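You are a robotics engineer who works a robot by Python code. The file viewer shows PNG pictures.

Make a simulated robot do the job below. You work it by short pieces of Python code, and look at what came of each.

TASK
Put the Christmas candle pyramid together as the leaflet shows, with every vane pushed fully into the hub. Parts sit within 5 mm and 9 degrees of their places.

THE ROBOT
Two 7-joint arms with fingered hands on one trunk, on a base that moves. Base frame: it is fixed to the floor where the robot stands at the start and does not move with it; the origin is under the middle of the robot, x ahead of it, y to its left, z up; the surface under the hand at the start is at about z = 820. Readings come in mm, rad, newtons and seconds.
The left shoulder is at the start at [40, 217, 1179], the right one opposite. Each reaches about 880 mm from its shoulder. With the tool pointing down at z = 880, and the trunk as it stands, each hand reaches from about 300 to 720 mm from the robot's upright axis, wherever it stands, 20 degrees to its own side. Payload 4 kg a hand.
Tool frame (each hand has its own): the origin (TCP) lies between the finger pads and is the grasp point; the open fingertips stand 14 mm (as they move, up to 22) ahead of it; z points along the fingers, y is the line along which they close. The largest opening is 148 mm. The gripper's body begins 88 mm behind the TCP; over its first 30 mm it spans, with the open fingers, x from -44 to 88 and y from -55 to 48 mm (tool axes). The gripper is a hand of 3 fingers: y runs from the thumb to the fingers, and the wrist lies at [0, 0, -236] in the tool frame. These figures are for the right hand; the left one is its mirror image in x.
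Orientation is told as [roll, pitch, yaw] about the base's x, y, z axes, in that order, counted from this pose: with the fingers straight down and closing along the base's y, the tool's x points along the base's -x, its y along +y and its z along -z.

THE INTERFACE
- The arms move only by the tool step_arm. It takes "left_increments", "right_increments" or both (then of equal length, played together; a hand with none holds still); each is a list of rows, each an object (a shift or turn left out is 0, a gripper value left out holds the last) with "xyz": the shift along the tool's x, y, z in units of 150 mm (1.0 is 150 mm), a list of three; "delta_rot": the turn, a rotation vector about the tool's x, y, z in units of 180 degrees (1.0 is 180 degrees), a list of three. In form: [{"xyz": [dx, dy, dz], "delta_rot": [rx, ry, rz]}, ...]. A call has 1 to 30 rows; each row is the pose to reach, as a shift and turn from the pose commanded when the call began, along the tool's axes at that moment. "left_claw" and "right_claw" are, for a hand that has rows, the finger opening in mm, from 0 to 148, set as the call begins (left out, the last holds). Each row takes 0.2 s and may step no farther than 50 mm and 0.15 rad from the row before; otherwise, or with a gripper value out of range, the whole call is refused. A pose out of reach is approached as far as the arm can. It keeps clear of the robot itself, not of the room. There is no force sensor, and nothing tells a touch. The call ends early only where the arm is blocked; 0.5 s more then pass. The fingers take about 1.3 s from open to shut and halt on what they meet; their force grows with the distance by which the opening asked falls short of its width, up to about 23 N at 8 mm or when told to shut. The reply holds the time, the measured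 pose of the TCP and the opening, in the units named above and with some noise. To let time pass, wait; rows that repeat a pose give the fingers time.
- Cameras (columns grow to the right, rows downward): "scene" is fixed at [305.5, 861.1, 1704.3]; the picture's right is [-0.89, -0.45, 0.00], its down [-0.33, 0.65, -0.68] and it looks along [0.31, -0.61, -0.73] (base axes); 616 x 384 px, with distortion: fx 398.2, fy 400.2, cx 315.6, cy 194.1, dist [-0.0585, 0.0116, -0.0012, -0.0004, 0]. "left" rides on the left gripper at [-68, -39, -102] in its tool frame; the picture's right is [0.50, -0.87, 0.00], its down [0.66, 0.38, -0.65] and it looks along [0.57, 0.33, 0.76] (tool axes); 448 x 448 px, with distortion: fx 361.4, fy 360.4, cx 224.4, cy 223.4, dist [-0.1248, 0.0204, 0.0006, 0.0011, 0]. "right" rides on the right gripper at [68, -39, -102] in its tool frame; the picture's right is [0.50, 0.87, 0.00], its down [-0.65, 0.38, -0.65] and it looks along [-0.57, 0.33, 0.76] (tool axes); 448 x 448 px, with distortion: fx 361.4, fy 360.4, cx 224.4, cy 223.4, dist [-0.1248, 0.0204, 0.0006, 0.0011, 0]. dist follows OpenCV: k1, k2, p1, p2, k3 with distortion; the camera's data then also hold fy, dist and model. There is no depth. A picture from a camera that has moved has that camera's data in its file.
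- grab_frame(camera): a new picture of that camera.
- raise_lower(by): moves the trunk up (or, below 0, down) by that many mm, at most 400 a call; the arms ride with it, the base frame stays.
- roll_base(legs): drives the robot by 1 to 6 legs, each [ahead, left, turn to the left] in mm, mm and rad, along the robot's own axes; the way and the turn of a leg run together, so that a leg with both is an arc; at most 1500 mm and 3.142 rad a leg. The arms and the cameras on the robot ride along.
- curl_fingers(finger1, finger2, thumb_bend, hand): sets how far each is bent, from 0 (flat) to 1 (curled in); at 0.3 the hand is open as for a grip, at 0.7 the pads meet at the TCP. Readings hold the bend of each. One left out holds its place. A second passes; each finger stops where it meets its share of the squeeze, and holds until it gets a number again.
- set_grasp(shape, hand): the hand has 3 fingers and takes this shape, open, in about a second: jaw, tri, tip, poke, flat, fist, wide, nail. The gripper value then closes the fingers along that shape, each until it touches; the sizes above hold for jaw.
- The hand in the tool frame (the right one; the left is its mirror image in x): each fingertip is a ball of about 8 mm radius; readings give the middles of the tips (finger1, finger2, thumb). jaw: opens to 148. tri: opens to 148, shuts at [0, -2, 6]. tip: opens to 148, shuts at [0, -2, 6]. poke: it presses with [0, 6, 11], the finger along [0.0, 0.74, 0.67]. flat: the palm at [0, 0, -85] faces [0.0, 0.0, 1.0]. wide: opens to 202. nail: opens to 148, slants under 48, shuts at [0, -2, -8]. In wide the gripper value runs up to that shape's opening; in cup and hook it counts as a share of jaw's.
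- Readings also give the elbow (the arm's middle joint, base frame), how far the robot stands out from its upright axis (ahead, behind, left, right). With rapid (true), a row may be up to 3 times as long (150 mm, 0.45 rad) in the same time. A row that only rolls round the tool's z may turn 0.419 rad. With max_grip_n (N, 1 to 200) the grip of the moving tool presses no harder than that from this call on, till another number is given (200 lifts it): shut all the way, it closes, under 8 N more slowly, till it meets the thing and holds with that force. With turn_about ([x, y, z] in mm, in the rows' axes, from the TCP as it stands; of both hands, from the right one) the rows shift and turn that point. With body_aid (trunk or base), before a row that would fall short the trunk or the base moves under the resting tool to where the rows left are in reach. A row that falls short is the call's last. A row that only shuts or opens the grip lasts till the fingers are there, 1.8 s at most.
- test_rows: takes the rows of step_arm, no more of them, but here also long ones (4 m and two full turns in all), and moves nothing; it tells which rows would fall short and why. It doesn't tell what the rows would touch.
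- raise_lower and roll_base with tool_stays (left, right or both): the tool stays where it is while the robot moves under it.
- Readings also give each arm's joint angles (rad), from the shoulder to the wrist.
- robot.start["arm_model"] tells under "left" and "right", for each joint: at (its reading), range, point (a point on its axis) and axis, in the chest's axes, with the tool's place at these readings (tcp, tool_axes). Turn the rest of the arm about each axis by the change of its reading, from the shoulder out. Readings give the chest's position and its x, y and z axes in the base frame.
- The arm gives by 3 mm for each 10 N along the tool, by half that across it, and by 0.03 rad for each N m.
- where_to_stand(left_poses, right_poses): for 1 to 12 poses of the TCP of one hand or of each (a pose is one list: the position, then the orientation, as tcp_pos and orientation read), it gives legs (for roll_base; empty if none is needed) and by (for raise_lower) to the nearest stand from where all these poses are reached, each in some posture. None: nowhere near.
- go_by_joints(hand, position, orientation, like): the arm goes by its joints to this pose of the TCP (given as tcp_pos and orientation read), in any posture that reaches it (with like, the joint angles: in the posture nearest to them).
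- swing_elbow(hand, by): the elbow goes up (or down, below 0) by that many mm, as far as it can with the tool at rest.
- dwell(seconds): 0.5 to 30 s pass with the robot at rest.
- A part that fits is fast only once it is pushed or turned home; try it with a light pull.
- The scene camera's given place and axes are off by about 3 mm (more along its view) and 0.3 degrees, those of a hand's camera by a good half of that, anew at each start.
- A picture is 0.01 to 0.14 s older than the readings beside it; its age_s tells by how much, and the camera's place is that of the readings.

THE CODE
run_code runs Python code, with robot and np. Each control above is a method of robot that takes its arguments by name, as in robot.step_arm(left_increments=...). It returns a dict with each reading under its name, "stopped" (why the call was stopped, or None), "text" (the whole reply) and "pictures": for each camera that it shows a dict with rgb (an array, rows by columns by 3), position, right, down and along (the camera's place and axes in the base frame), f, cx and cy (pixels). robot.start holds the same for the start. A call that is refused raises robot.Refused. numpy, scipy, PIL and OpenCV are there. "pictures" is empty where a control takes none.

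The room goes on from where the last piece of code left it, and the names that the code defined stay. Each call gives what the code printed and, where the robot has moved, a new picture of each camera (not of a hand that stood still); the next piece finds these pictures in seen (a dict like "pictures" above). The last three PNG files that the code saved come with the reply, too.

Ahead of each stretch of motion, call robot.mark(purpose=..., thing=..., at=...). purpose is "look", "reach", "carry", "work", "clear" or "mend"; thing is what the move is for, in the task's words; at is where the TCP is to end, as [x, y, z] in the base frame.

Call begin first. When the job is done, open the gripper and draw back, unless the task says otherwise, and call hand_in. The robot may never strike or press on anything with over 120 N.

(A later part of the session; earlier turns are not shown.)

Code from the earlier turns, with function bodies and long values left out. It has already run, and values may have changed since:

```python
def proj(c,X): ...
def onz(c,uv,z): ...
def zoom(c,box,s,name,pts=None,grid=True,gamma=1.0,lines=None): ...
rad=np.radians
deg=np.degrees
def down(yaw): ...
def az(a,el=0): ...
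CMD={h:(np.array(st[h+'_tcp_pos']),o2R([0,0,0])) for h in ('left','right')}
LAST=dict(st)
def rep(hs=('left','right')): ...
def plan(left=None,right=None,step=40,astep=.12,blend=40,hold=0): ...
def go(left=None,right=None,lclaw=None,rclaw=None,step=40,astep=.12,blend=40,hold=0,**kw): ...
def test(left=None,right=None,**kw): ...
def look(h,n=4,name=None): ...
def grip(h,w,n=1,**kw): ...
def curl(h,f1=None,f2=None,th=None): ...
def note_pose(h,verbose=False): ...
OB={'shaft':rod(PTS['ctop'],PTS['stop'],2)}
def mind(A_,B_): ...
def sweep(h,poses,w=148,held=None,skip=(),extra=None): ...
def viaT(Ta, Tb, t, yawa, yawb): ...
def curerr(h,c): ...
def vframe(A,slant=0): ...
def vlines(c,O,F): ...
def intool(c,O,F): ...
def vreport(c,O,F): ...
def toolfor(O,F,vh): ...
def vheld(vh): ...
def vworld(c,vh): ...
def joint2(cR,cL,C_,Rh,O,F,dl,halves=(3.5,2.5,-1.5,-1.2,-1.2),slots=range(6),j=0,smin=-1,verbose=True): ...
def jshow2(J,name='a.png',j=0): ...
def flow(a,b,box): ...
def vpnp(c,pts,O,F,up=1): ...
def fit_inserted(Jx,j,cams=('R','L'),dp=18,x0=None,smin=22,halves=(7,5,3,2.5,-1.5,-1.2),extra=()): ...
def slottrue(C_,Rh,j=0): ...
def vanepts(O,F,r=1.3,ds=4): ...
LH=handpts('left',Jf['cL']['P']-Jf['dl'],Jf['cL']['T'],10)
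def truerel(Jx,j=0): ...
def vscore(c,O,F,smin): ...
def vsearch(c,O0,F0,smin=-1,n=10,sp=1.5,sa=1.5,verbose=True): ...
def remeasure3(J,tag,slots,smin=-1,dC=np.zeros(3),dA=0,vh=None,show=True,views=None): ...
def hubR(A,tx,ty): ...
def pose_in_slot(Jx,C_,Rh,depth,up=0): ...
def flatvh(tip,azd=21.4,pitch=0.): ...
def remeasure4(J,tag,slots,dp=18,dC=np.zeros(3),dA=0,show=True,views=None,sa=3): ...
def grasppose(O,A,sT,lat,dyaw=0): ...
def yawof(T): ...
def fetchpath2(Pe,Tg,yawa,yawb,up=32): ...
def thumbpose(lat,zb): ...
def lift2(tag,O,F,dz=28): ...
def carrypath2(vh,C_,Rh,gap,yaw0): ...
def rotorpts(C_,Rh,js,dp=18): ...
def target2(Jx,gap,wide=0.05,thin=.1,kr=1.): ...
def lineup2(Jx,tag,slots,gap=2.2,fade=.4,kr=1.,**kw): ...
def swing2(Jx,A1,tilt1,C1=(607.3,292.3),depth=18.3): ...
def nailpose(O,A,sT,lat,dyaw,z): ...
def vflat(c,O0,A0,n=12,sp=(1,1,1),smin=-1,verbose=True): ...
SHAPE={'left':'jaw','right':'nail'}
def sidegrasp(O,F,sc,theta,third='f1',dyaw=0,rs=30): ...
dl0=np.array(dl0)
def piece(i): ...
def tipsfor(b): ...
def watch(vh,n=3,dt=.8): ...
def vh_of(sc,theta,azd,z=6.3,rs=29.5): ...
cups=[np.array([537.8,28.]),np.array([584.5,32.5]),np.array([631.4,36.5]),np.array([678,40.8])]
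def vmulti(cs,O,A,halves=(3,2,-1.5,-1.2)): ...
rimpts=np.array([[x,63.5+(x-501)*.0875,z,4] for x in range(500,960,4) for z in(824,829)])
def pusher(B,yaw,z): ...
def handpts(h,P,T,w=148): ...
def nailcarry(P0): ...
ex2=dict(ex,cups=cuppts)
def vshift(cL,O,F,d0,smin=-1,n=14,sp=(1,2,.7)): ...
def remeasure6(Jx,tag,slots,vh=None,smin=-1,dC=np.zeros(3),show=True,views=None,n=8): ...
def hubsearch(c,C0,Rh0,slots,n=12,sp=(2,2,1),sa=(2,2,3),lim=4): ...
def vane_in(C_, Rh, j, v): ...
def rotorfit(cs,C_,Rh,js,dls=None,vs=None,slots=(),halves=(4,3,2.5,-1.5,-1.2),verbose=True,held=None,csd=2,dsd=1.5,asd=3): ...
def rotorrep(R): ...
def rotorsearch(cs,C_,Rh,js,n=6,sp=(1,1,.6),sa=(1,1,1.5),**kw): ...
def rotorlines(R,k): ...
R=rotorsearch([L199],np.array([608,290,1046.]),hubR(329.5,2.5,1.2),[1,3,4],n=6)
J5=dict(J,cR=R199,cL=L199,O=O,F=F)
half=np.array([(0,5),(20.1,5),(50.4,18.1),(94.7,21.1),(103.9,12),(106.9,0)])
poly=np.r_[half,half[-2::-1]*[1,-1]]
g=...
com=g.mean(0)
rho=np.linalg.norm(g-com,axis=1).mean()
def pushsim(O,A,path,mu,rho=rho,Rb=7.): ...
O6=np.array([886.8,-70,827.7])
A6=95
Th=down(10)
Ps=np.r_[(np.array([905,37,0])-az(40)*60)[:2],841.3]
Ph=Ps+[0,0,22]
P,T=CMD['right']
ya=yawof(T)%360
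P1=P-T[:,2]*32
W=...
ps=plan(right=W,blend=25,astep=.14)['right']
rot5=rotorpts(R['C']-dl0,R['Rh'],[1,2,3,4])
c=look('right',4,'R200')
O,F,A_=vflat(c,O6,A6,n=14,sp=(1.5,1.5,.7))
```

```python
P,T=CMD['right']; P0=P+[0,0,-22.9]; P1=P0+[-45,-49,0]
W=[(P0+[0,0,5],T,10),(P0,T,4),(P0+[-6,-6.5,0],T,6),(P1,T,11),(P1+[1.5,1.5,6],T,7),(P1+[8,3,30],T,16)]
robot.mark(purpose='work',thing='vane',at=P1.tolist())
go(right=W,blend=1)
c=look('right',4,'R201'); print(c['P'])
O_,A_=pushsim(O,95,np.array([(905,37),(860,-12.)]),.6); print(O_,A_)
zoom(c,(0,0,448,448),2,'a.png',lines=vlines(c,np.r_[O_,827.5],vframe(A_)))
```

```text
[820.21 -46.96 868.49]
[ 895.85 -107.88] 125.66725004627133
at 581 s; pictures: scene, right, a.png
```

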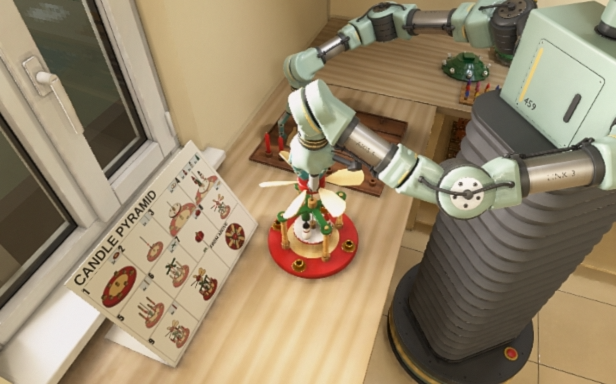

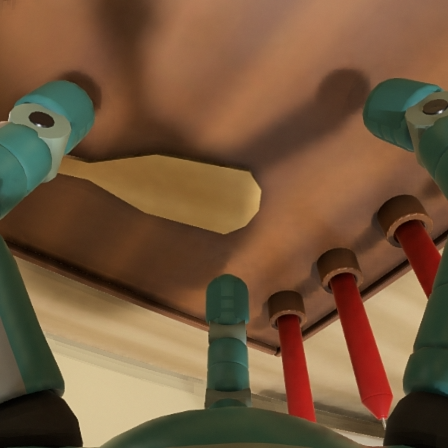

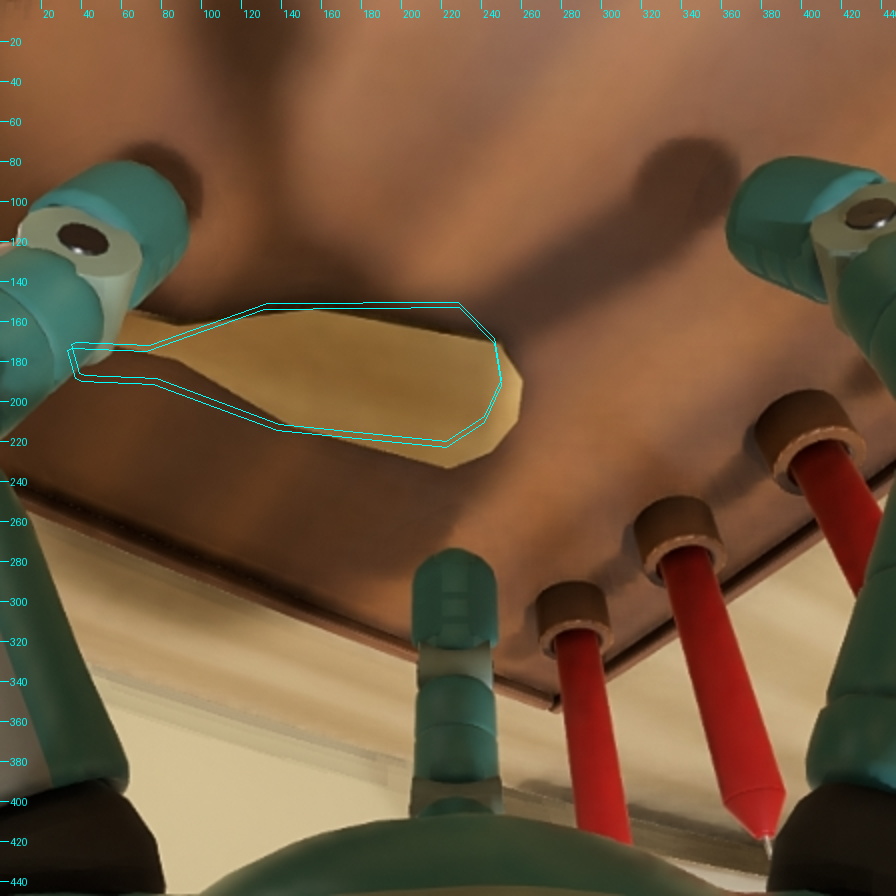

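```python
end=onz(c,(260,204),829); nk=onz(c,(92,171),829); A0=deg(np.arctan2(*(end-nk)[1::-1])); print(end,nk,A0)
O,F,A_=vflat(c,end-az(A0)*106.9-[0,0,1.3],A0,n=16,sp=(1.5,1.5,.5)); Ov,Av=O.copy(),A_
zoom(c,(20,100,300,280),5,'b.png',lines=vlines(c,O,F))
SHAPE['right']='nail'
Ph,Th=nailpose(Ov,Av,83,-.3,-1,827.7+14); P,T=CMD['right']
W=[(Ph+[-3,-3,24],Th),(Ph,Th,8)]
sweep('right',plan(right=W,blend=8,astep=.12)['right'][:3],w=90,skip=('santa','tree','snow','disc','shaft'))
sweep('right',plan(right=W,blend=8,astep=.12)['right']+[(Ph-[0,0,15],Th)],w=54,skip=('santa','tree','snow','disc','shaft'))
r=test(right=W+[(Ph-[0,0,17],Th)],blend=8,astep=.12); print(Ph,yawof(Th))
```

```text
[835.69 -12.47 829.  ] [871.63 -87.91 829.  ] 115.47848459779553
flat score 110.4 [ 882.11 -107.64  825.91] 113.14
closest [('cand1', (np.float64(31.1), 2)), ('cand2', (np.float64(39.1), 2)), ('cand4', (np.float64(40.5), 0)), ('cand3', (np.float64(51.4), 0)), ('csk1', (np.float64(58.6), 2))] of 3
closest [('cand3', (np.float64(10.4), 12)), ('cand2', (np.float64(13.8), 6)), ('csk3', (np.float64(20.3), 12)), ('csk2', (np.float64(28.8), 12)), ('cand1', (np.float64(37.3), 3))] of 13
12 rows: every row is in reach
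right fingertips at the last pose, as now bent (base frame): [[827.0, 24.0, 819.0], [909.0, -39.0, 819.0], [813.0, -79.0, 819.0]]
[849.77 -31.2  841.7 ] -37.85920197844489
at 581 s; pictures: scene, b.png
```

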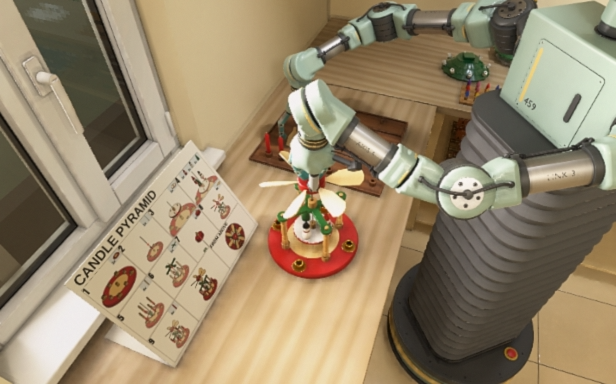

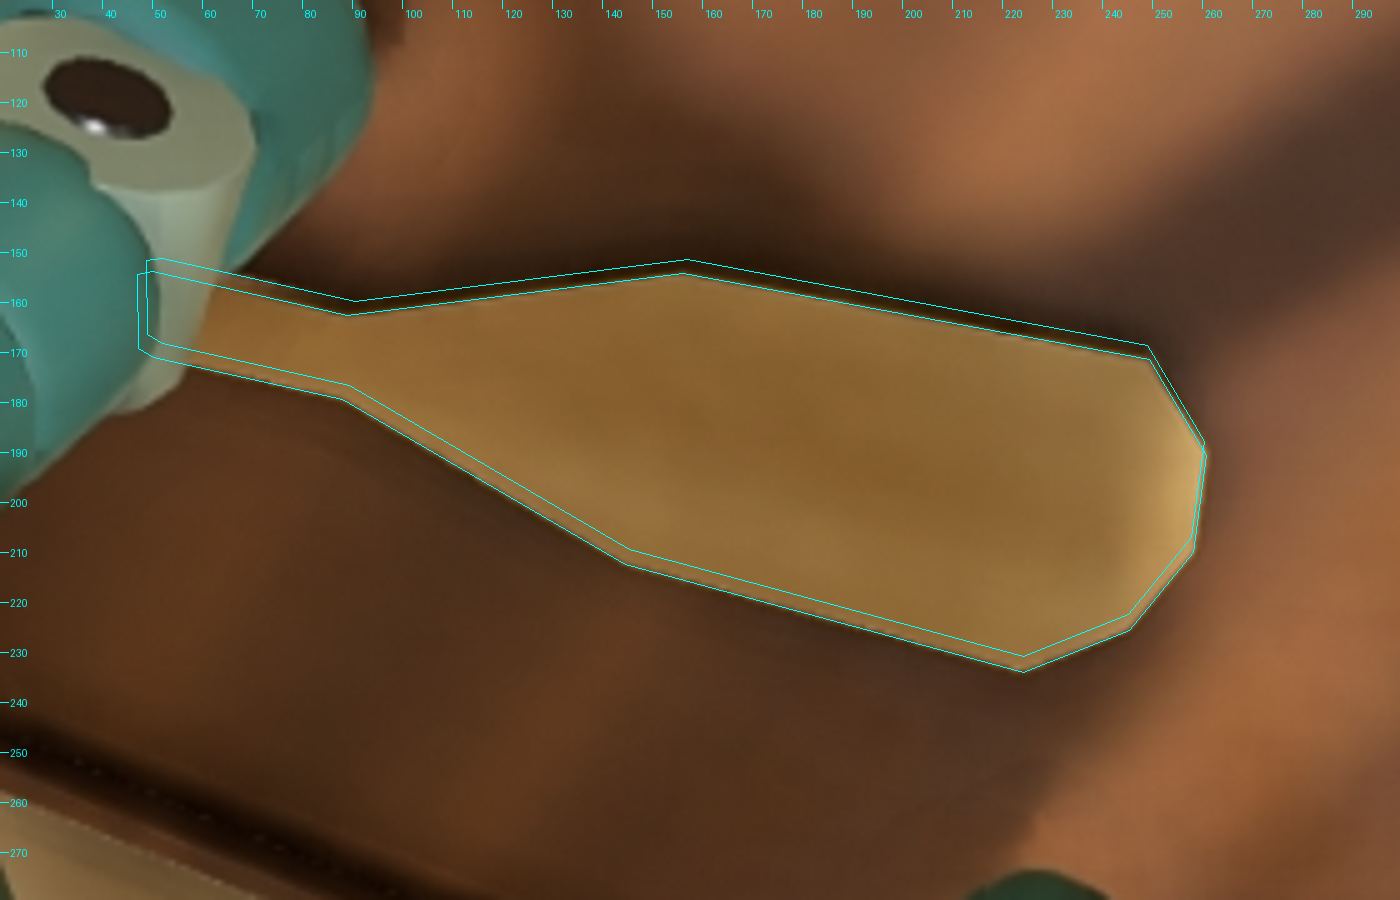

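```python
c=R201; Ov=c['position']+(Ov-c['position'])*((827.3-c['position'][2])/(Ov[2]-c['position'][2]))
Ph,Th=nailpose(Ov,Av,83,0,1,827.7+14); W=[(Ph+[-3,-4,24],Th),(Ph,Th,8)]
robot.mark(purpose='reach',thing='vane',at=(Ph-[0,0,14]).tolist())
go(right=W,blend=8,astep=.12,rclaw=52)
c=look('right',4,'R202'); print(LAST['right_shape'],LAST['right_fingertips'],c['P'],CMD['right'][0],curerr('right',c))
O,F,A_=vflat(c,Ov,Av,n=12,sp=(1,1,.5)); vreport(c,O,F); print([(F.T@(c['P']+c['T']@np.array(t)-O)).round(1).tolist() for t in LAST['right_fingertips']])
zoom(c,(20,60,448,340),4,'a.png',lines=vlines(c,O,F))
```

```text
nail [[29.5, 16.9, -6.0], [-29.1, 16.1, -6.6], [0.4, -34.2, -6.6]] [850.06 -29.32 842.63] [848.35 -31.23 841.7 ] [1.68 1.77 0.92]
flat score 104.6 [ 882.97 -107.88  827.41] 113.16
tip in tool [-72.72 -44.34  15.26] axis az 30.97 pitch(tip down +) 0.02 roll -0.15
[[119.2, 0.0, 21.2], [68.5, -29.4, 21.8], [67.9, 28.9, 21.9]]
at 584 s; pictures: scene, right, a.png
```

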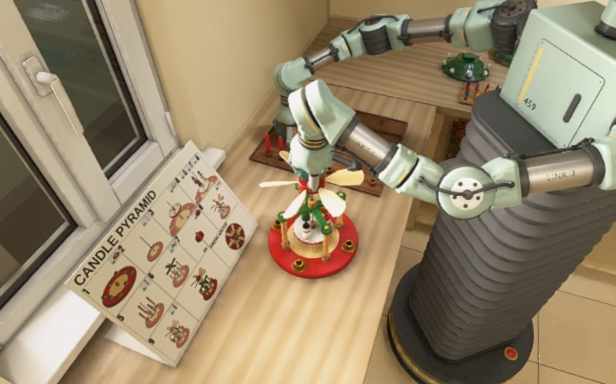

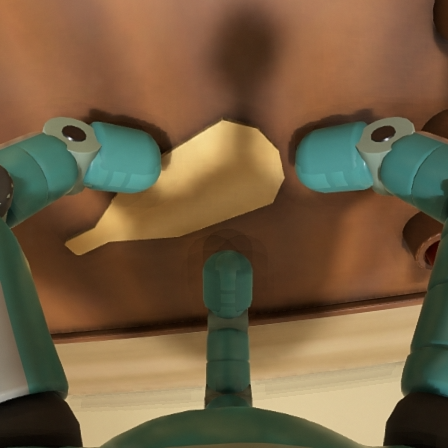

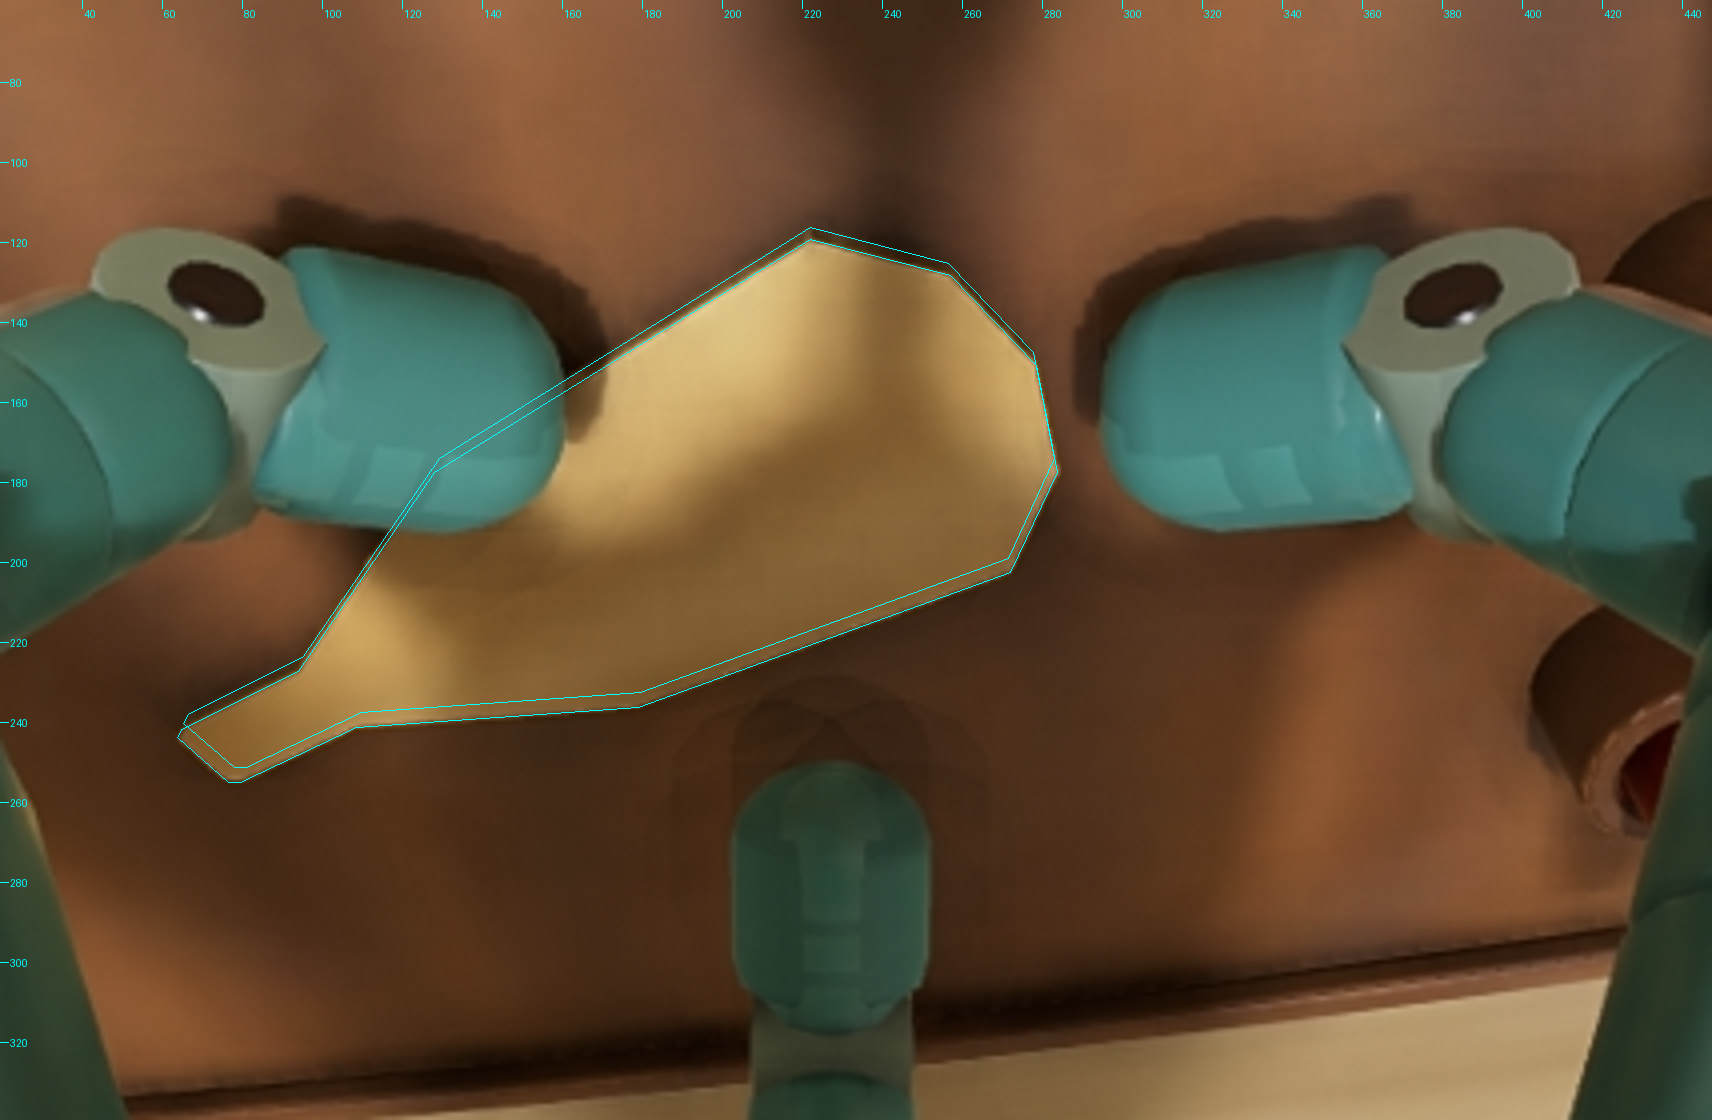

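```python
P,T=CMD['right']; P1=P+[0,0,-16.3]-F[:,1]*.6-F[:,0]*.8
vhn=flatvh([-74,-43,-1],30,0)
Oc=np.array([654.2,38.6,843.9])-az(206)*64; Fc=vframe(206); Pc,Tc=toolfor(Oc,Fc,vhn); ya=yawof(T); yb=yawof(Tc); print(Pc,ya,yb)
def nailcarry(P0): return [(P0+[-10,-8,16],T,14),(np.array([770,-50,862.]),viaT(T,Tc,.3,ya,yb)),(np.array([680,-38,864.]),viaT(T,Tc,.7,ya,yb)),(Pc+[0,-8,19],Tc),(Pc+[0,0,4],Tc,10)]
sav=CMD['right']; CMD['right']=(P1+[0,0,15],T); ps=plan(right=nailcarry(P1+[0,0,15]),blend=25,step=36,astep=.135)['right']; CMD['right']=sav; print(len(ps))
sweep('right',ps,w=42,held=vheld(vhn),skip=('santa','tree','snow','disc','shaft'),extra=ex2)
robot.mark(purpose='reach',thing='vane',at=P1.tolist())
go(right=[(P1+[0,0,5],T,6),(P1,T,2.5)],blend=.5)
c=look('right',3,'R203'); print(LAST['right_fingertips'],c['P'])
O2,F2,_=vflat(c,O,A_,n=8); vreport(c,O2,F2); tp=np.array([(F2.T@(c['P']+c['T']@np.array(t)-O2)) for t in LAST['right_fingertips']]); print(tp.round(1))
if intool(c,O2,F2)[0][2]<2.6 and abs(tp[1,1]+tp[2,1])<3.5:
    P2=P1+[0,0,-.8]; robot.mark(purpose='carry',thing='vane',at=Pc.tolist())
    go(right=[(P2,T,3)],rclaw=0,max_grip_n=5,hold=4); print(LAST['right_fingertips'])
    go(right=[(P2+[0,0,8],T,4),(P2+[0,0,16],T,8)],blend=1)
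    c=look('right',3,'R204'); O3,F3=vsearch(c,*vworld(c,vhn),n=12,sp=1.5,sa=2); vreport(c,O3,F3); print(O3,c['P'],LAST['right_fingertips'])
    zoom(c,(20,80,420,340),4,'a.png',lines=vlines(c,O3,F3),gamma=.7)
```

```text
[634.69  29.35 842.9 ] -35.85920197844489 56.0
17
closest [('cups', (np.float64(2.3), 16)), ('rim', (np.float64(16.7), 16)), ('cand3', (np.float64(17.5), 0)), ('cand2', (np.float64(17.9), 1)), ('cand1', (np.float64(18.5), 13))] of 17
[[29.5, 16.9, -6.0], [-29.1, 16.1, -6.6], [0.4, -34.2, -6.6]] [849.34 -31.86 827.41]
flat score 65.6 [ 882.03 -108.9   825.75] 113.53
tip in tool [-71.58 -43.38   1.51] axis az 30.67 pitch(tip down +) -0.1 roll 0.07
[[117.7  -0.3   7.7]
 [ 66.9 -29.5   8.3]
 [ 66.6  28.8   8.2]]
[[24.8, 12.6, -8.7], [-25.0, 13.8, -9.1], [-0.2, -30.9, -8.1]]
vane score 92.5
tip in tool [-70.66 -47.85  -1.6 ] axis az 34.32 pitch(tip down +) -0.25 roll -0.35
[ 879.84 -111.3   842.79] [850.39 -31.2  841.07] [[23.0, 13.5, -9.1], [-25.0, 14.0, -7.9], [-0.2, -30.9, -8.1]]
at 588 s; pictures: scene, right, a.png
```

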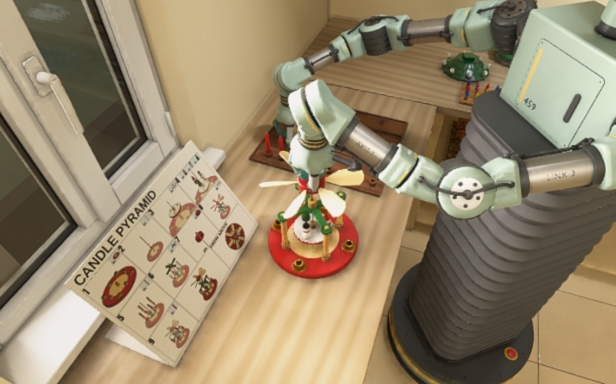

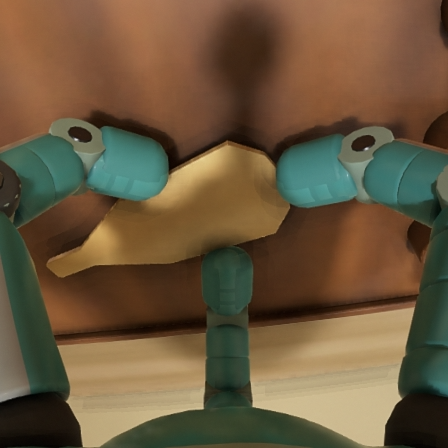

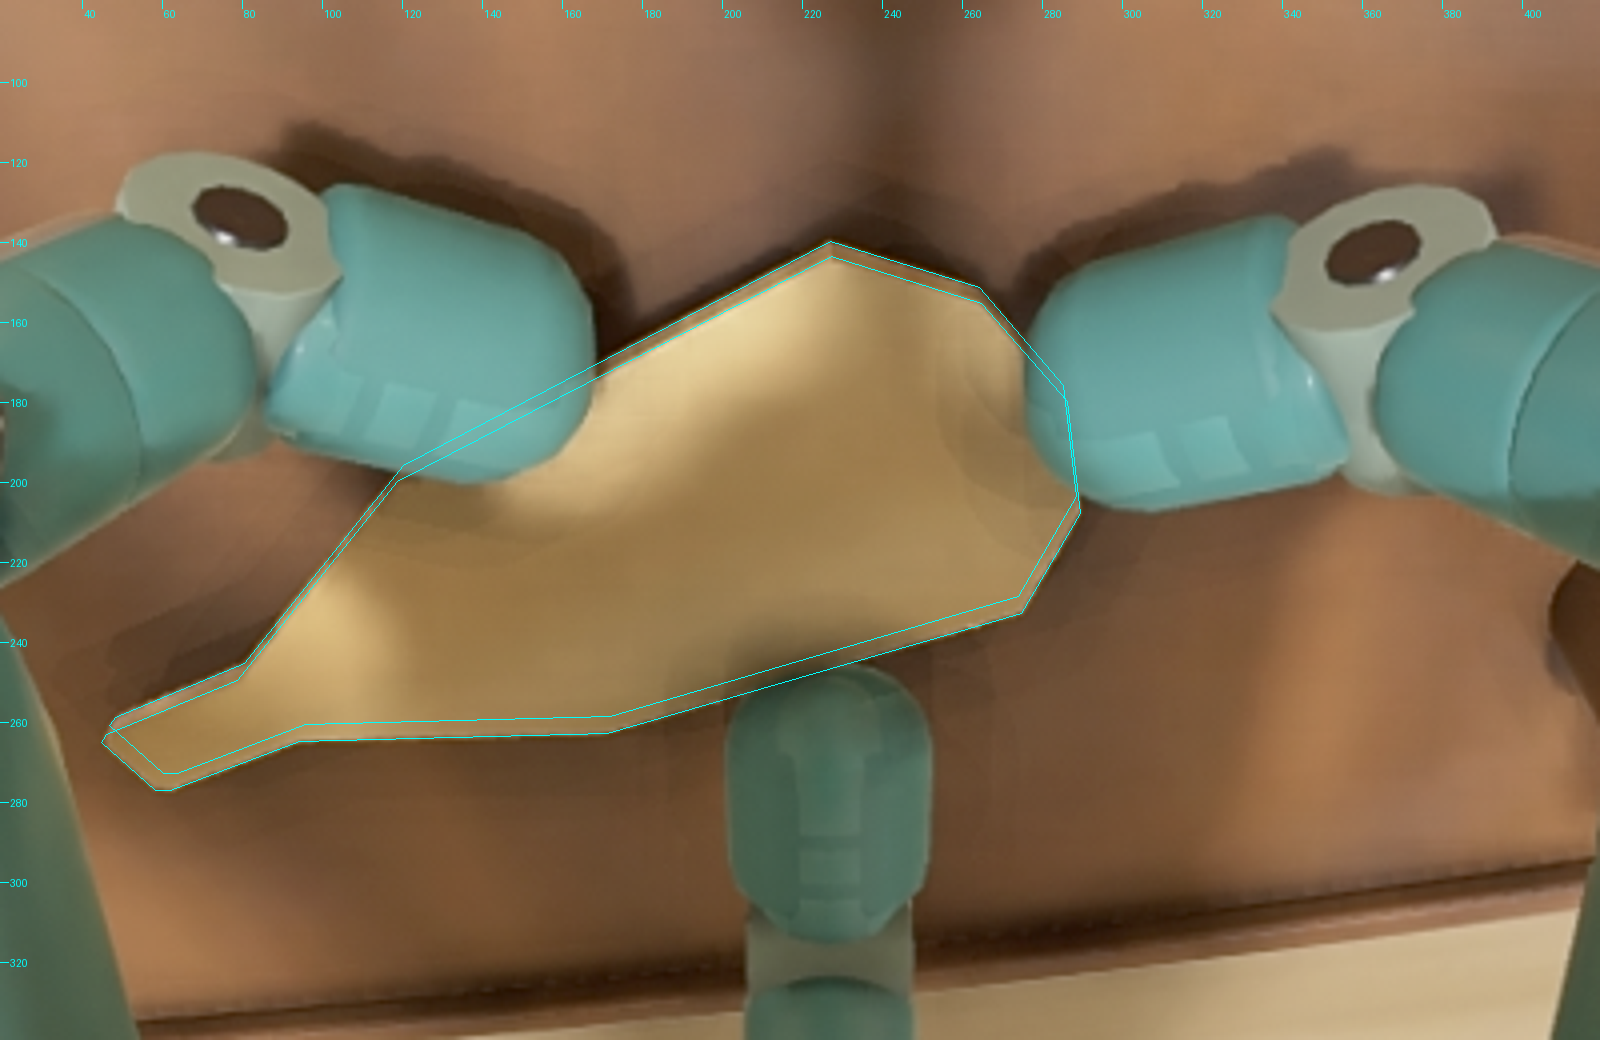

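```python
vhn=flatvh(intool(c,O3,F3)[0],34.3,0); Pc,Tc=toolfor(Oc,Fc,vhn); P,T=CMD['right']; ya=yawof(T); yb=yawof(Tc); print(Pc,ya,yb)
W=nailcarry(P); ps=plan(right=W,blend=25,step=36,astep=.135)['right']
sweep('right',ps,w=42,held=vheld(vhn),skip=('santa','tree','snow','disc','shaft'),extra=ex2)
robot.mark(purpose='carry',thing='vane',at=Pc.tolist())
go(right=W,blend=25,step=36,astep=.135)
c=look('right',3,'R205'); O3,F3=vsearch(c,*vworld(c,vhn),n=12,sp=1.5,sa=2); vreport(c,O3,F3); print(O3,O3+F3[:,0]*64,c['P'],CMD['right'][0],LAST['right_fingertips'])
cl=[proj(c,np.c_[cu+11*np.c_[np.cos(np.linspace(0,6.3,30)),np.sin(np.linspace(0,6.3,30))],np.full(30,842.5)]) for cu in cups]
zoom(c,(0,40,448,400),4,'a.png',lines=vlines(c,O3,F3)+cl,gamma=.7)
```

```text
[635.15  28.98 842.3 ] -35.85920197844489 60.30000000000001
closest [('cups', (np.float64(2.3), 16)), ('rim', (np.float64(16.7), 16)), ('cand3', (np.float64(17.6), 0)), ('cand1', (np.float64(17.7), 13)), ('cand2', (np.float64(17.8), 1))] of 17
vane score 92.6
tip in tool [-71.06 -47.61  -3.33] axis az 33.87 pitch(tip down +) -1.68 roll 0.22
[710.24  66.13 848.87] [652.9   37.77 846.98] [633.6   28.15 845.52] [635.15  28.98 846.3 ] [[23.1, 12.8, -7.9], [-25.0, 14.0, -7.9], [-0.2, -30.9, -8.1]]
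at 592 s; pictures: scene, right, a.png
```

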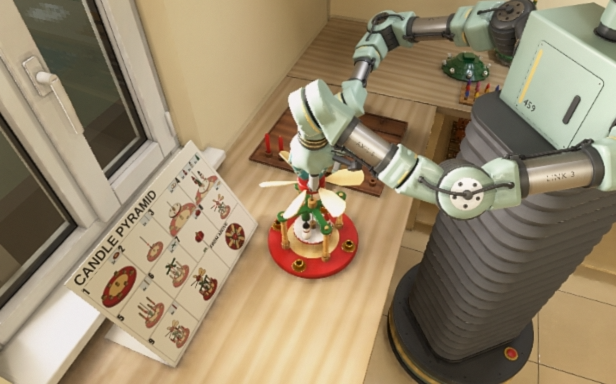

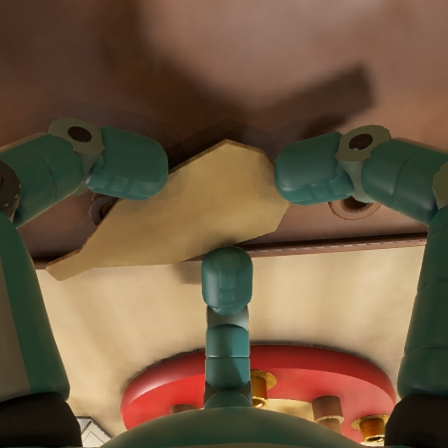

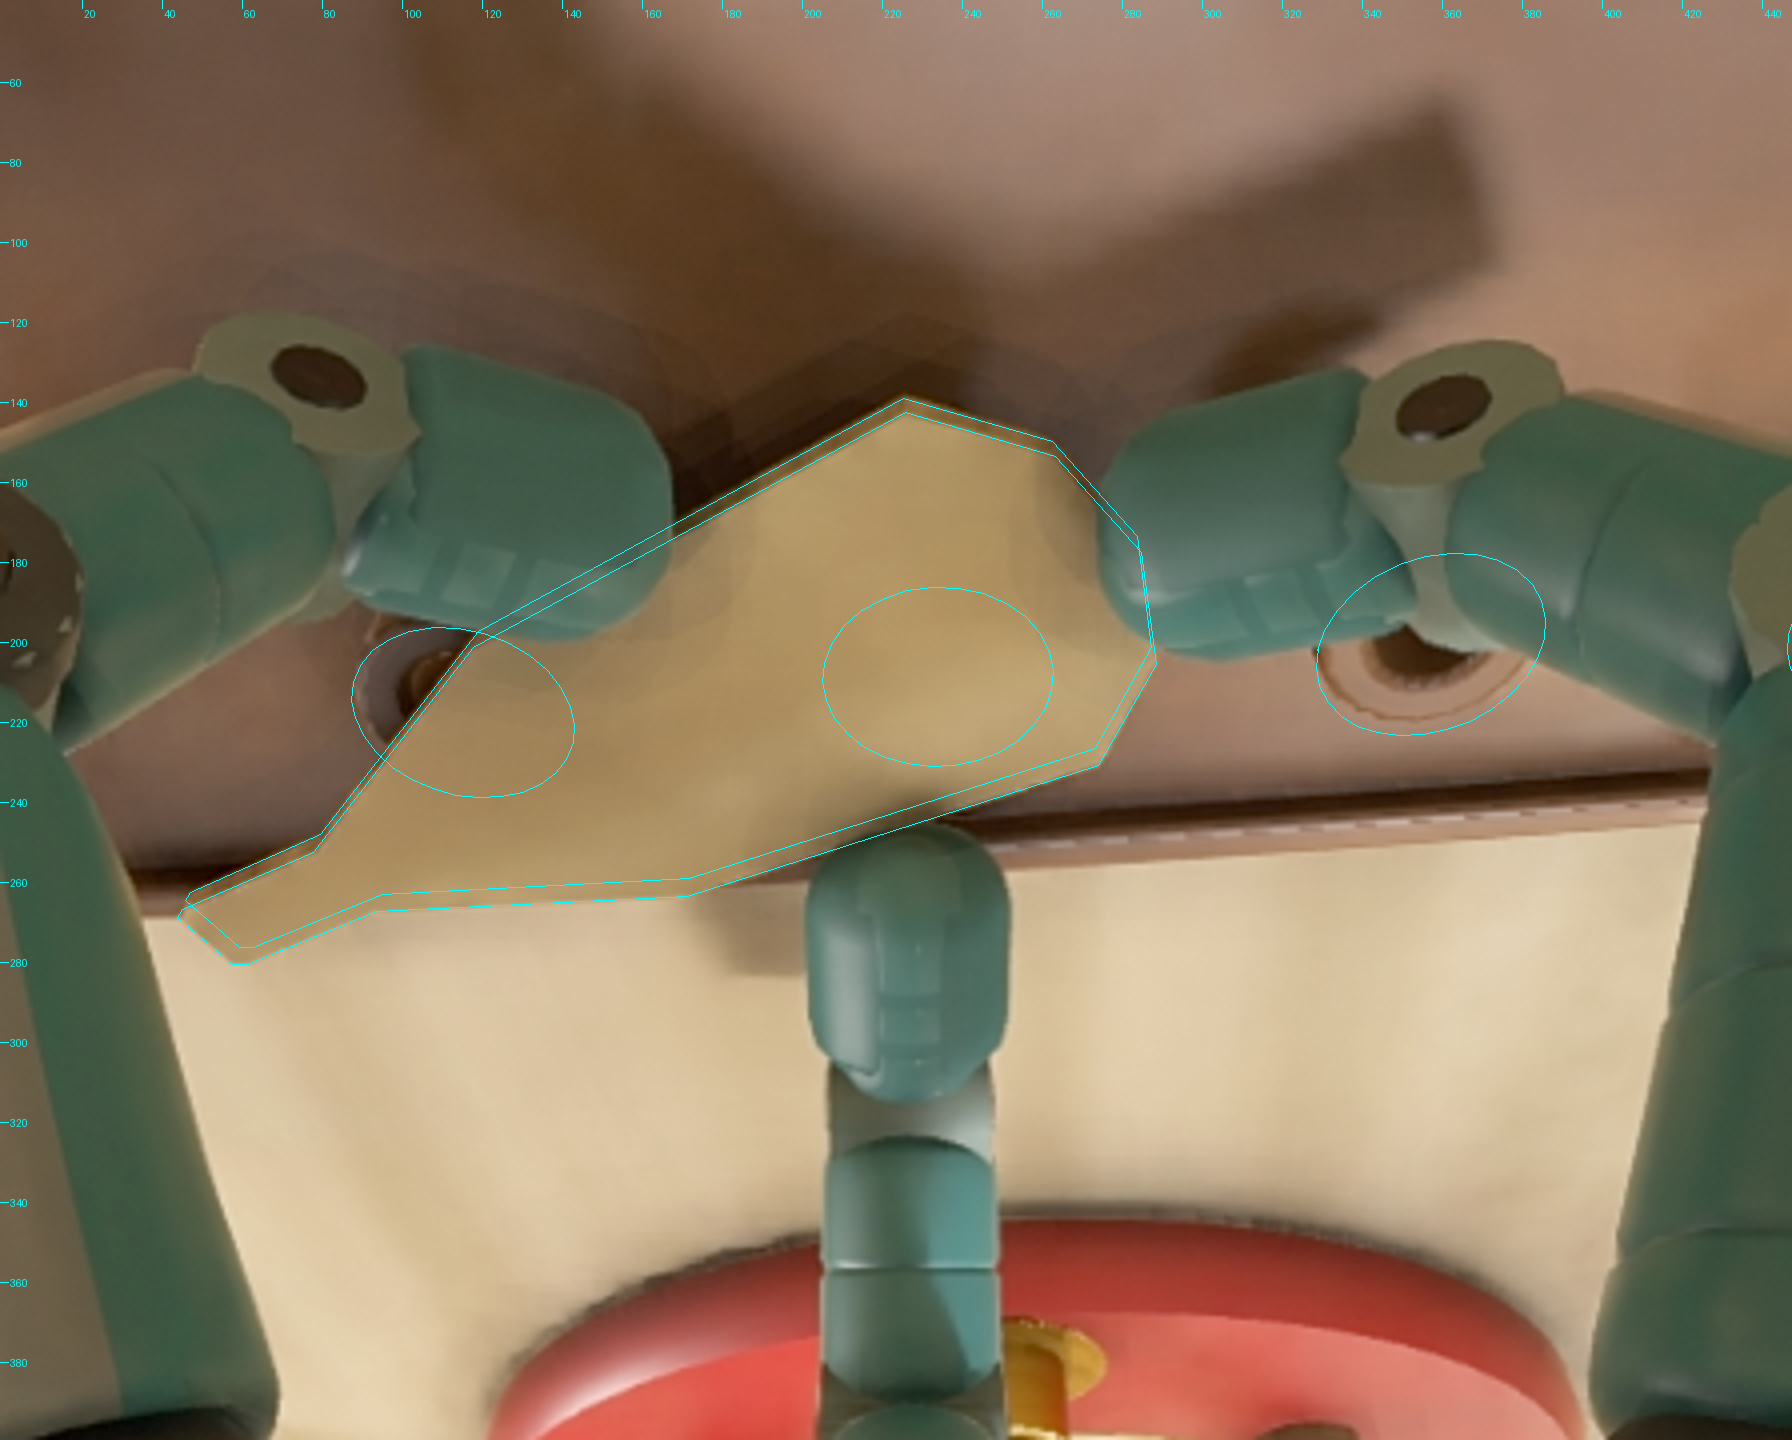

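```python
P,T=CMD['right']; P1=P+[.3,-.3,-4.0]
robot.mark(purpose='carry',thing='vane',at=P1.tolist())
go(right=[(P1,T,2.2)])
grip('right',60,max_grip_n=8)
c=look('right',3,'R206'); O,F=vsearch(c,O3-[0,0,5],vframe(206),n=12,sp=1.5,sa=1.5); vreport(c,O,F); print(O,deg(F[2,:2]),c['P'])
A_=deg(np.arctan2(F[1,0],F[0,0])); O,F,A_=vflat(c,O,A_,n=6,sp=(.3,.3,.3)); SHAPE['right']='jaw'
zoom(c,(20,80,420,340),4,'a.png',lines=vlines(c,O,F),gamma=.7)
vh6=vh_of(68.5,10,28.5,z=6.0); Pg,Tg=toolfor(O,F,vh6); print(Pg,Tg[:,2])
tipsw=[Pg+Tg@t for t in tipsfor((.555,.54,.545))]; print([(F.T@(t-O)).round(1).tolist() for t in tipsw],[t[2].round(1) for t in tipsw])
cupring=np.array([[*(cu+8*az(a)[:2]),z,3] for cu in cups for a in range(0,360,20) for z in(830,835,839.7)])
print(mind(handpts('right',Pg,Tg,[54,60,58]),cupring),mind(handpts('right',Pg,Tg,[54,42,42]),cupring),mind(handpts('right',Pg,Tg,[54,60,58]),vanepts(O,F)),mind(handpts('right',Pg,Tg,[54,60,58]),rimpts))
```

```text
right width 59.7 [[32.9, 19.0, -0.3], [-32.7, 18.2, -1.5], [0.3, -37.1, -2.2]] [0.55, 0.56, 0.45] t 594.7
vane score 85.4
tip in tool [-70.66 -48.93  -1.93] axis az 34.95 pitch(tip down +) -0.46 roll -0.01
[713.29  66.5  843.36] [-0.5  -0.14] [635.61  29.73 841.38]
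flat score 106.5 [713.47  66.85 843.  ] -154.56
[637.39  31.09 846.35] [ 0.16  0.07 -0.98]
[[117.4, -1.3, -8.6], [63.6, -32.5, 0.9], [65.7, 32.0, 0.5]] [np.float64(834.4), np.float64(843.9), np.float64(843.5)]
2.906853291140381 2.906853291140381 4.543711711552198 3.8646678430960932
at 595 s; pictures: scene, right, a.png
```

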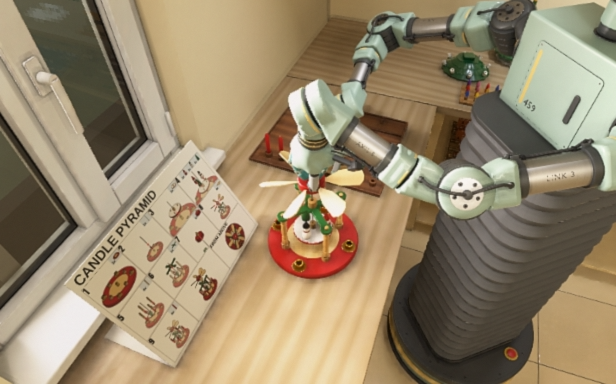

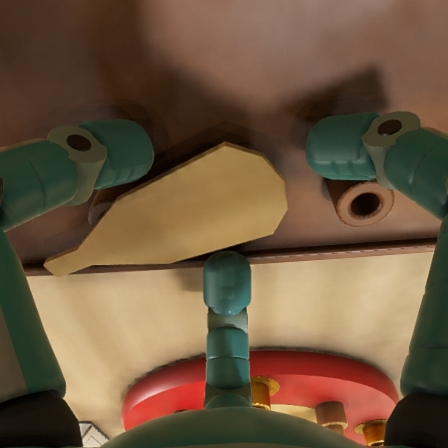

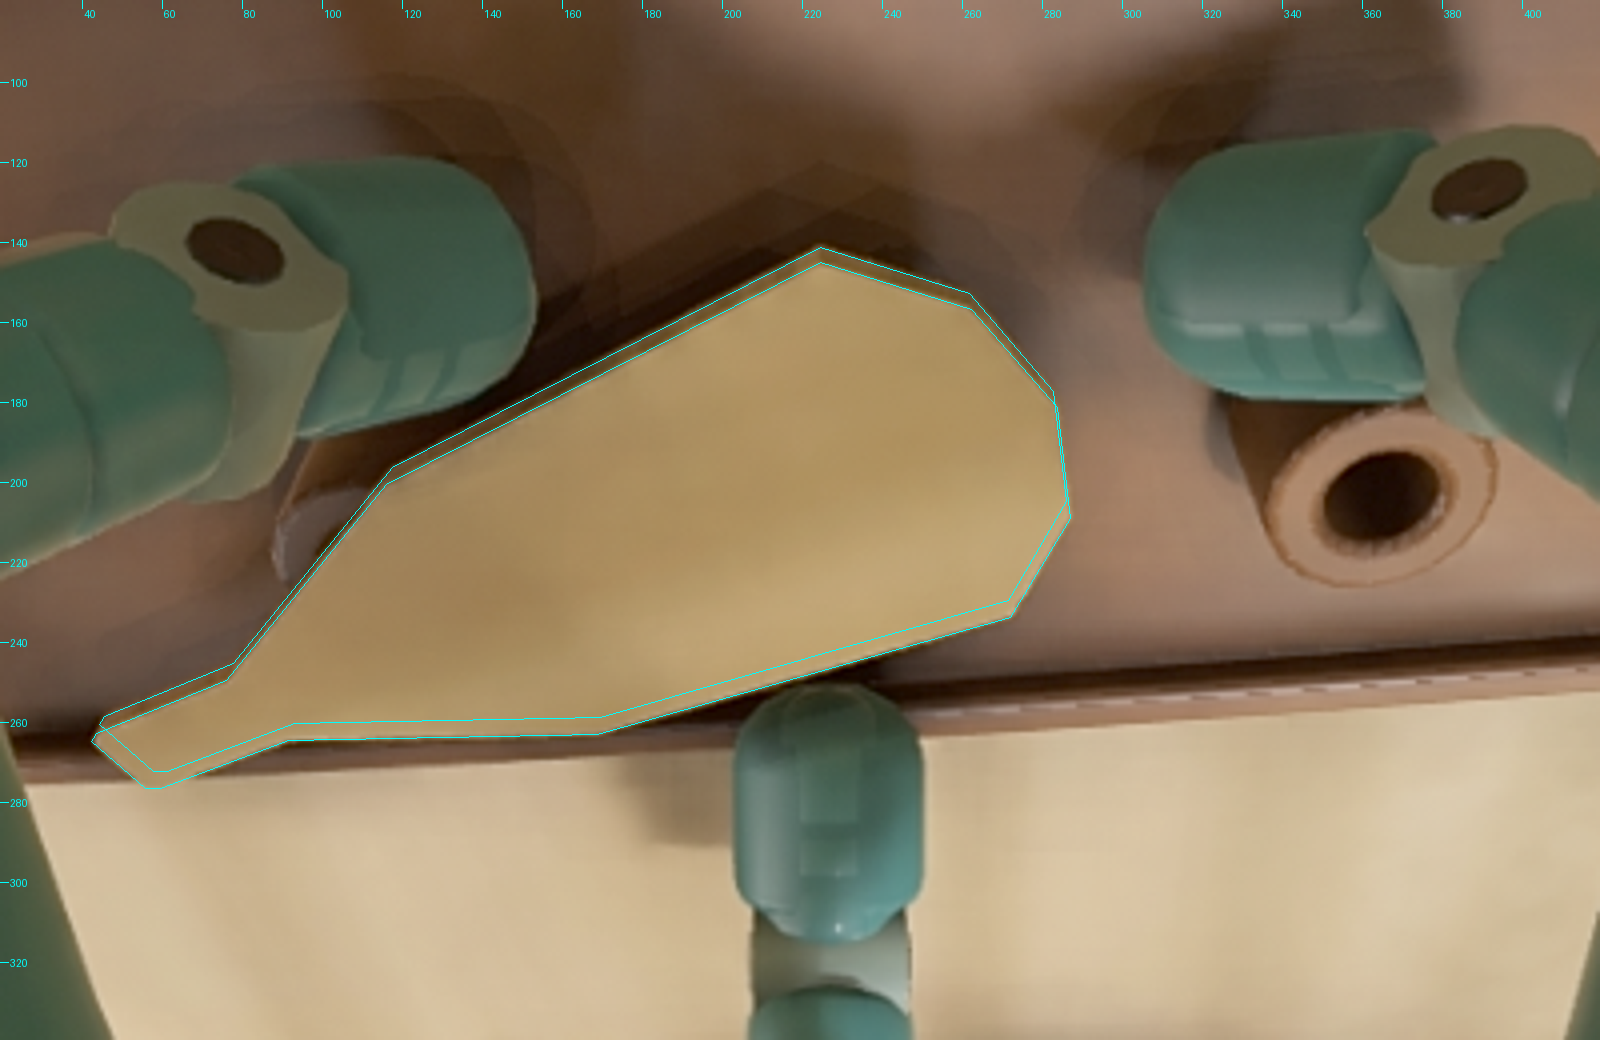

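```python
vh6=vh_of(69,9,28.5,z=6.0); Pg,Tg=toolfor(O,F,vh6); d=(CMD['right'][0]-c['P'])+.3*curerr('right',c); print(d)
robot.mark(purpose='reach',thing='vane',at=(Pg+d).tolist())
go(right=[(Pg+d,Tg,3)],astep=.06)
curl('right',.56,.545,.548)
c=look('right',3,'R207'); O,F,A_=vflat(c,O,A_,n=8,sp=(.7,.7,.4)); vreport(c,O,F); print(c['P'],vh6[0])
print([(F.T@(c['P']+c['T']@np.array(t)-O)).round(1).tolist() for t in LAST['right_fingertips']])
zoom(c,(40,80,400,320),4,'a.png',lines=vlines(c,O,F),gamma=.7)
```

```text
[-0.25 -1.    0.59]
right width 44.9 [[26.8, 16.7, 3.3], [-27.6, 16.6, 1.4], [-0.2, -37.8, 5.3]] [0.58, 0.58, 0.54] t 597.5
flat score 109.9 [713.84  66.57 843.6 ] -154.51
tip in tool [-73.02 -40.05  17.84] axis az 28.2 pitch(tip down +) 9.09 roll -0.1
[636.72  30.69 848.05] [-72.67 -39.89  16.79]
[[115.6, -2.8, -3.8], [68.6, -28.5, 5.6], [66.4, 32.4, 2.1]]
at 598 s; pictures: scene, right, a.png
```

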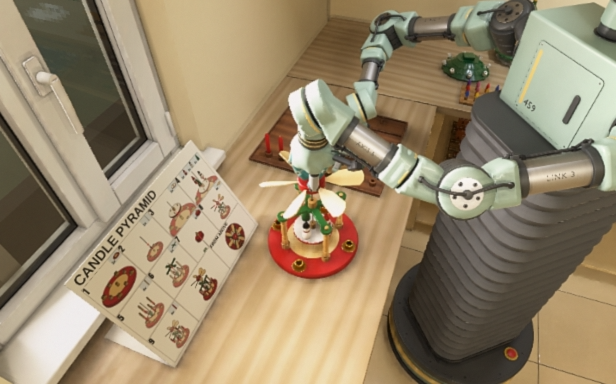

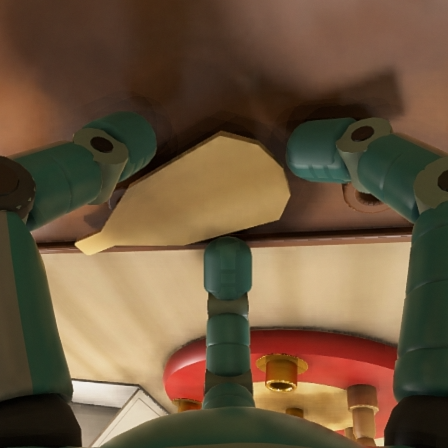

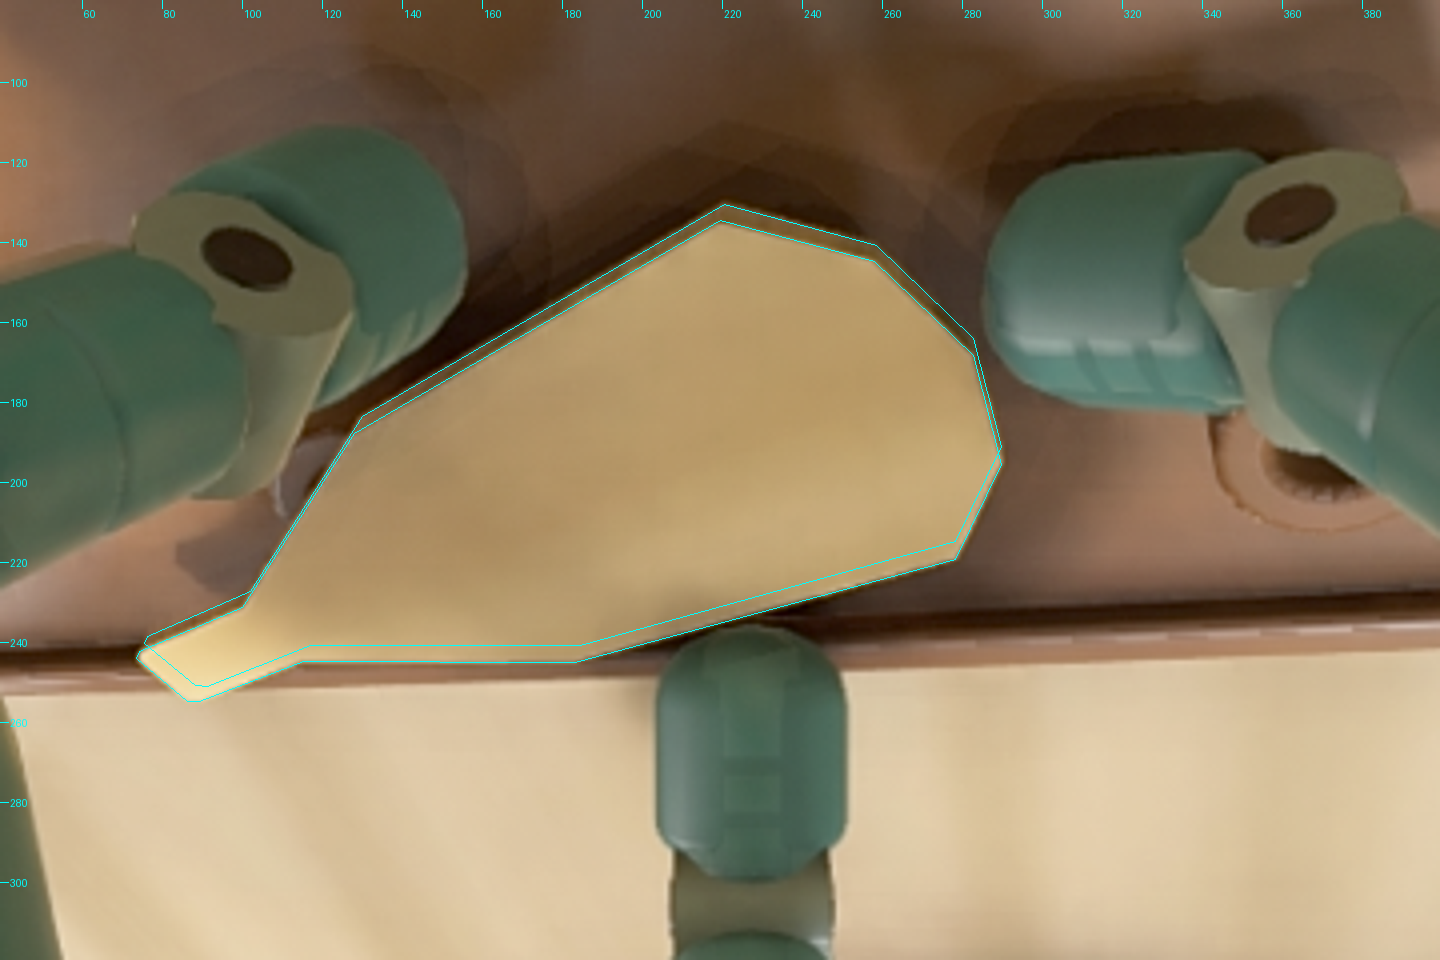

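```python
P,T=CMD['right']; P1=P+[0,0,-1.3]-F[:,1]*.3
robot.mark(purpose='reach',thing='vane',at=P1.tolist())
go(right=[(P1,T,.7)])
c=look('right',3,'R208'); O,F,A_=vflat(c,O,A_,n=8,sp=(.7,.7,.4)); vreport(c,O,F); print(c['P'],vh6[0],LAST['right_fingertips'],LAST['right_bend'])
print([(F.T@(c['P']+c['T']@np.array(t)-O)).round(1).tolist() for t in LAST['right_fingertips']])
```

```text
flat score 115.7 [713.57  66.95 842.72] -154.41
tip in tool [-72.64 -40.    16.77] axis az 28.18 pitch(tip down +) 9.11 roll -0.05
[636.91  31.31 846.14] [-72.67 -39.89  16.79] [[29.4, 17.1, 5.3], [-32.1, 18.0, 4.8], [-0.2, -37.8, 5.3]] [0.56, 0.55, 0.54]
[[117.3, -2.2, -7.2], [64.2, -32.0, 1.8], [65.9, 32.3, 1.1]]
at 599 s; pictures: scene
```

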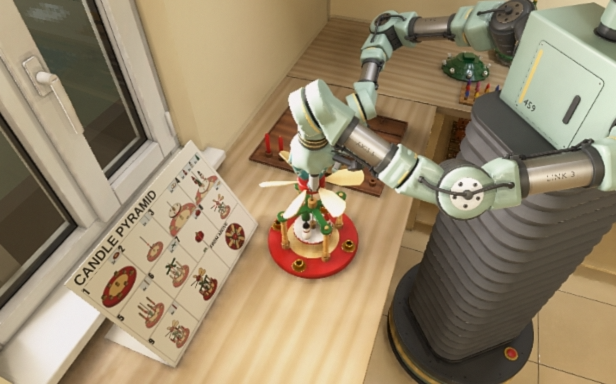

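```python
curl('right',.56,.61,.597)
c=look('right',3,'R209'); O,F=vsearch(c,O,F,n=12,sp=1,sa=1.5); vreport(c,O,F); print(c['P'])
tp=np.array([(F.T@(c['P']+c['T']@np.array(t)-O)) for t in LAST['right_fingertips']]); print(tp.round(1))
if tp[2,1]-tp[1,1]<51.8 and tp[1:,2].max()<1.2:
    vh=lift2(210,O,F,dz=22); vh=watch(vh,2); print(LAST['right_bend'])
```

```text
right width 38.9 [[29.4, 17.1, 5.3], [-26.1, 15.2, 7.1], [0.6, -28.5, 6.9]] [0.56, 0.58, 0.6] t 599.9
vane score 85.1
tip in tool [-72.21 -40.17  16.47] axis az 29.96 pitch(tip down +) 9.07 roll 0.18
[635.09  31.19 847.06]
[[116.9   1.1  -7.4]
 [ 68.2 -24.9  -1.3]
 [ 69.6  26.2  -1.5]]
vane score 74.2
tip in tool [-73.11 -40.38  17.17] axis az 31.53 pitch(tip down +) 7.58 roll 0.54
vane score 72.1
tip in tool [-72.92 -40.06  18.12] axis az 31.21 pitch(tip down +) 7.62 roll -1.15
[[29.4, 17.1, 5.3], [-25.1, 14.4, 7.4], [0.6, -28.5, 6.9]] [[117.8, 4.2, -2.7], [69.9, -21.8, 1.0], [69.8, 28.2, 2.6]]
None tip in tool [-72.91 -40.06  18.11] axis az 31.19 pitch(tip down +) 7.64 roll -1.18
None tip in tool [-72.9  -40.07  18.09] axis az 31.2 pitch(tip down +) 7.61 roll -1.19
[0.56, 0.58, 0.6]
at 601 s; pictures: scene, right, a.png
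```

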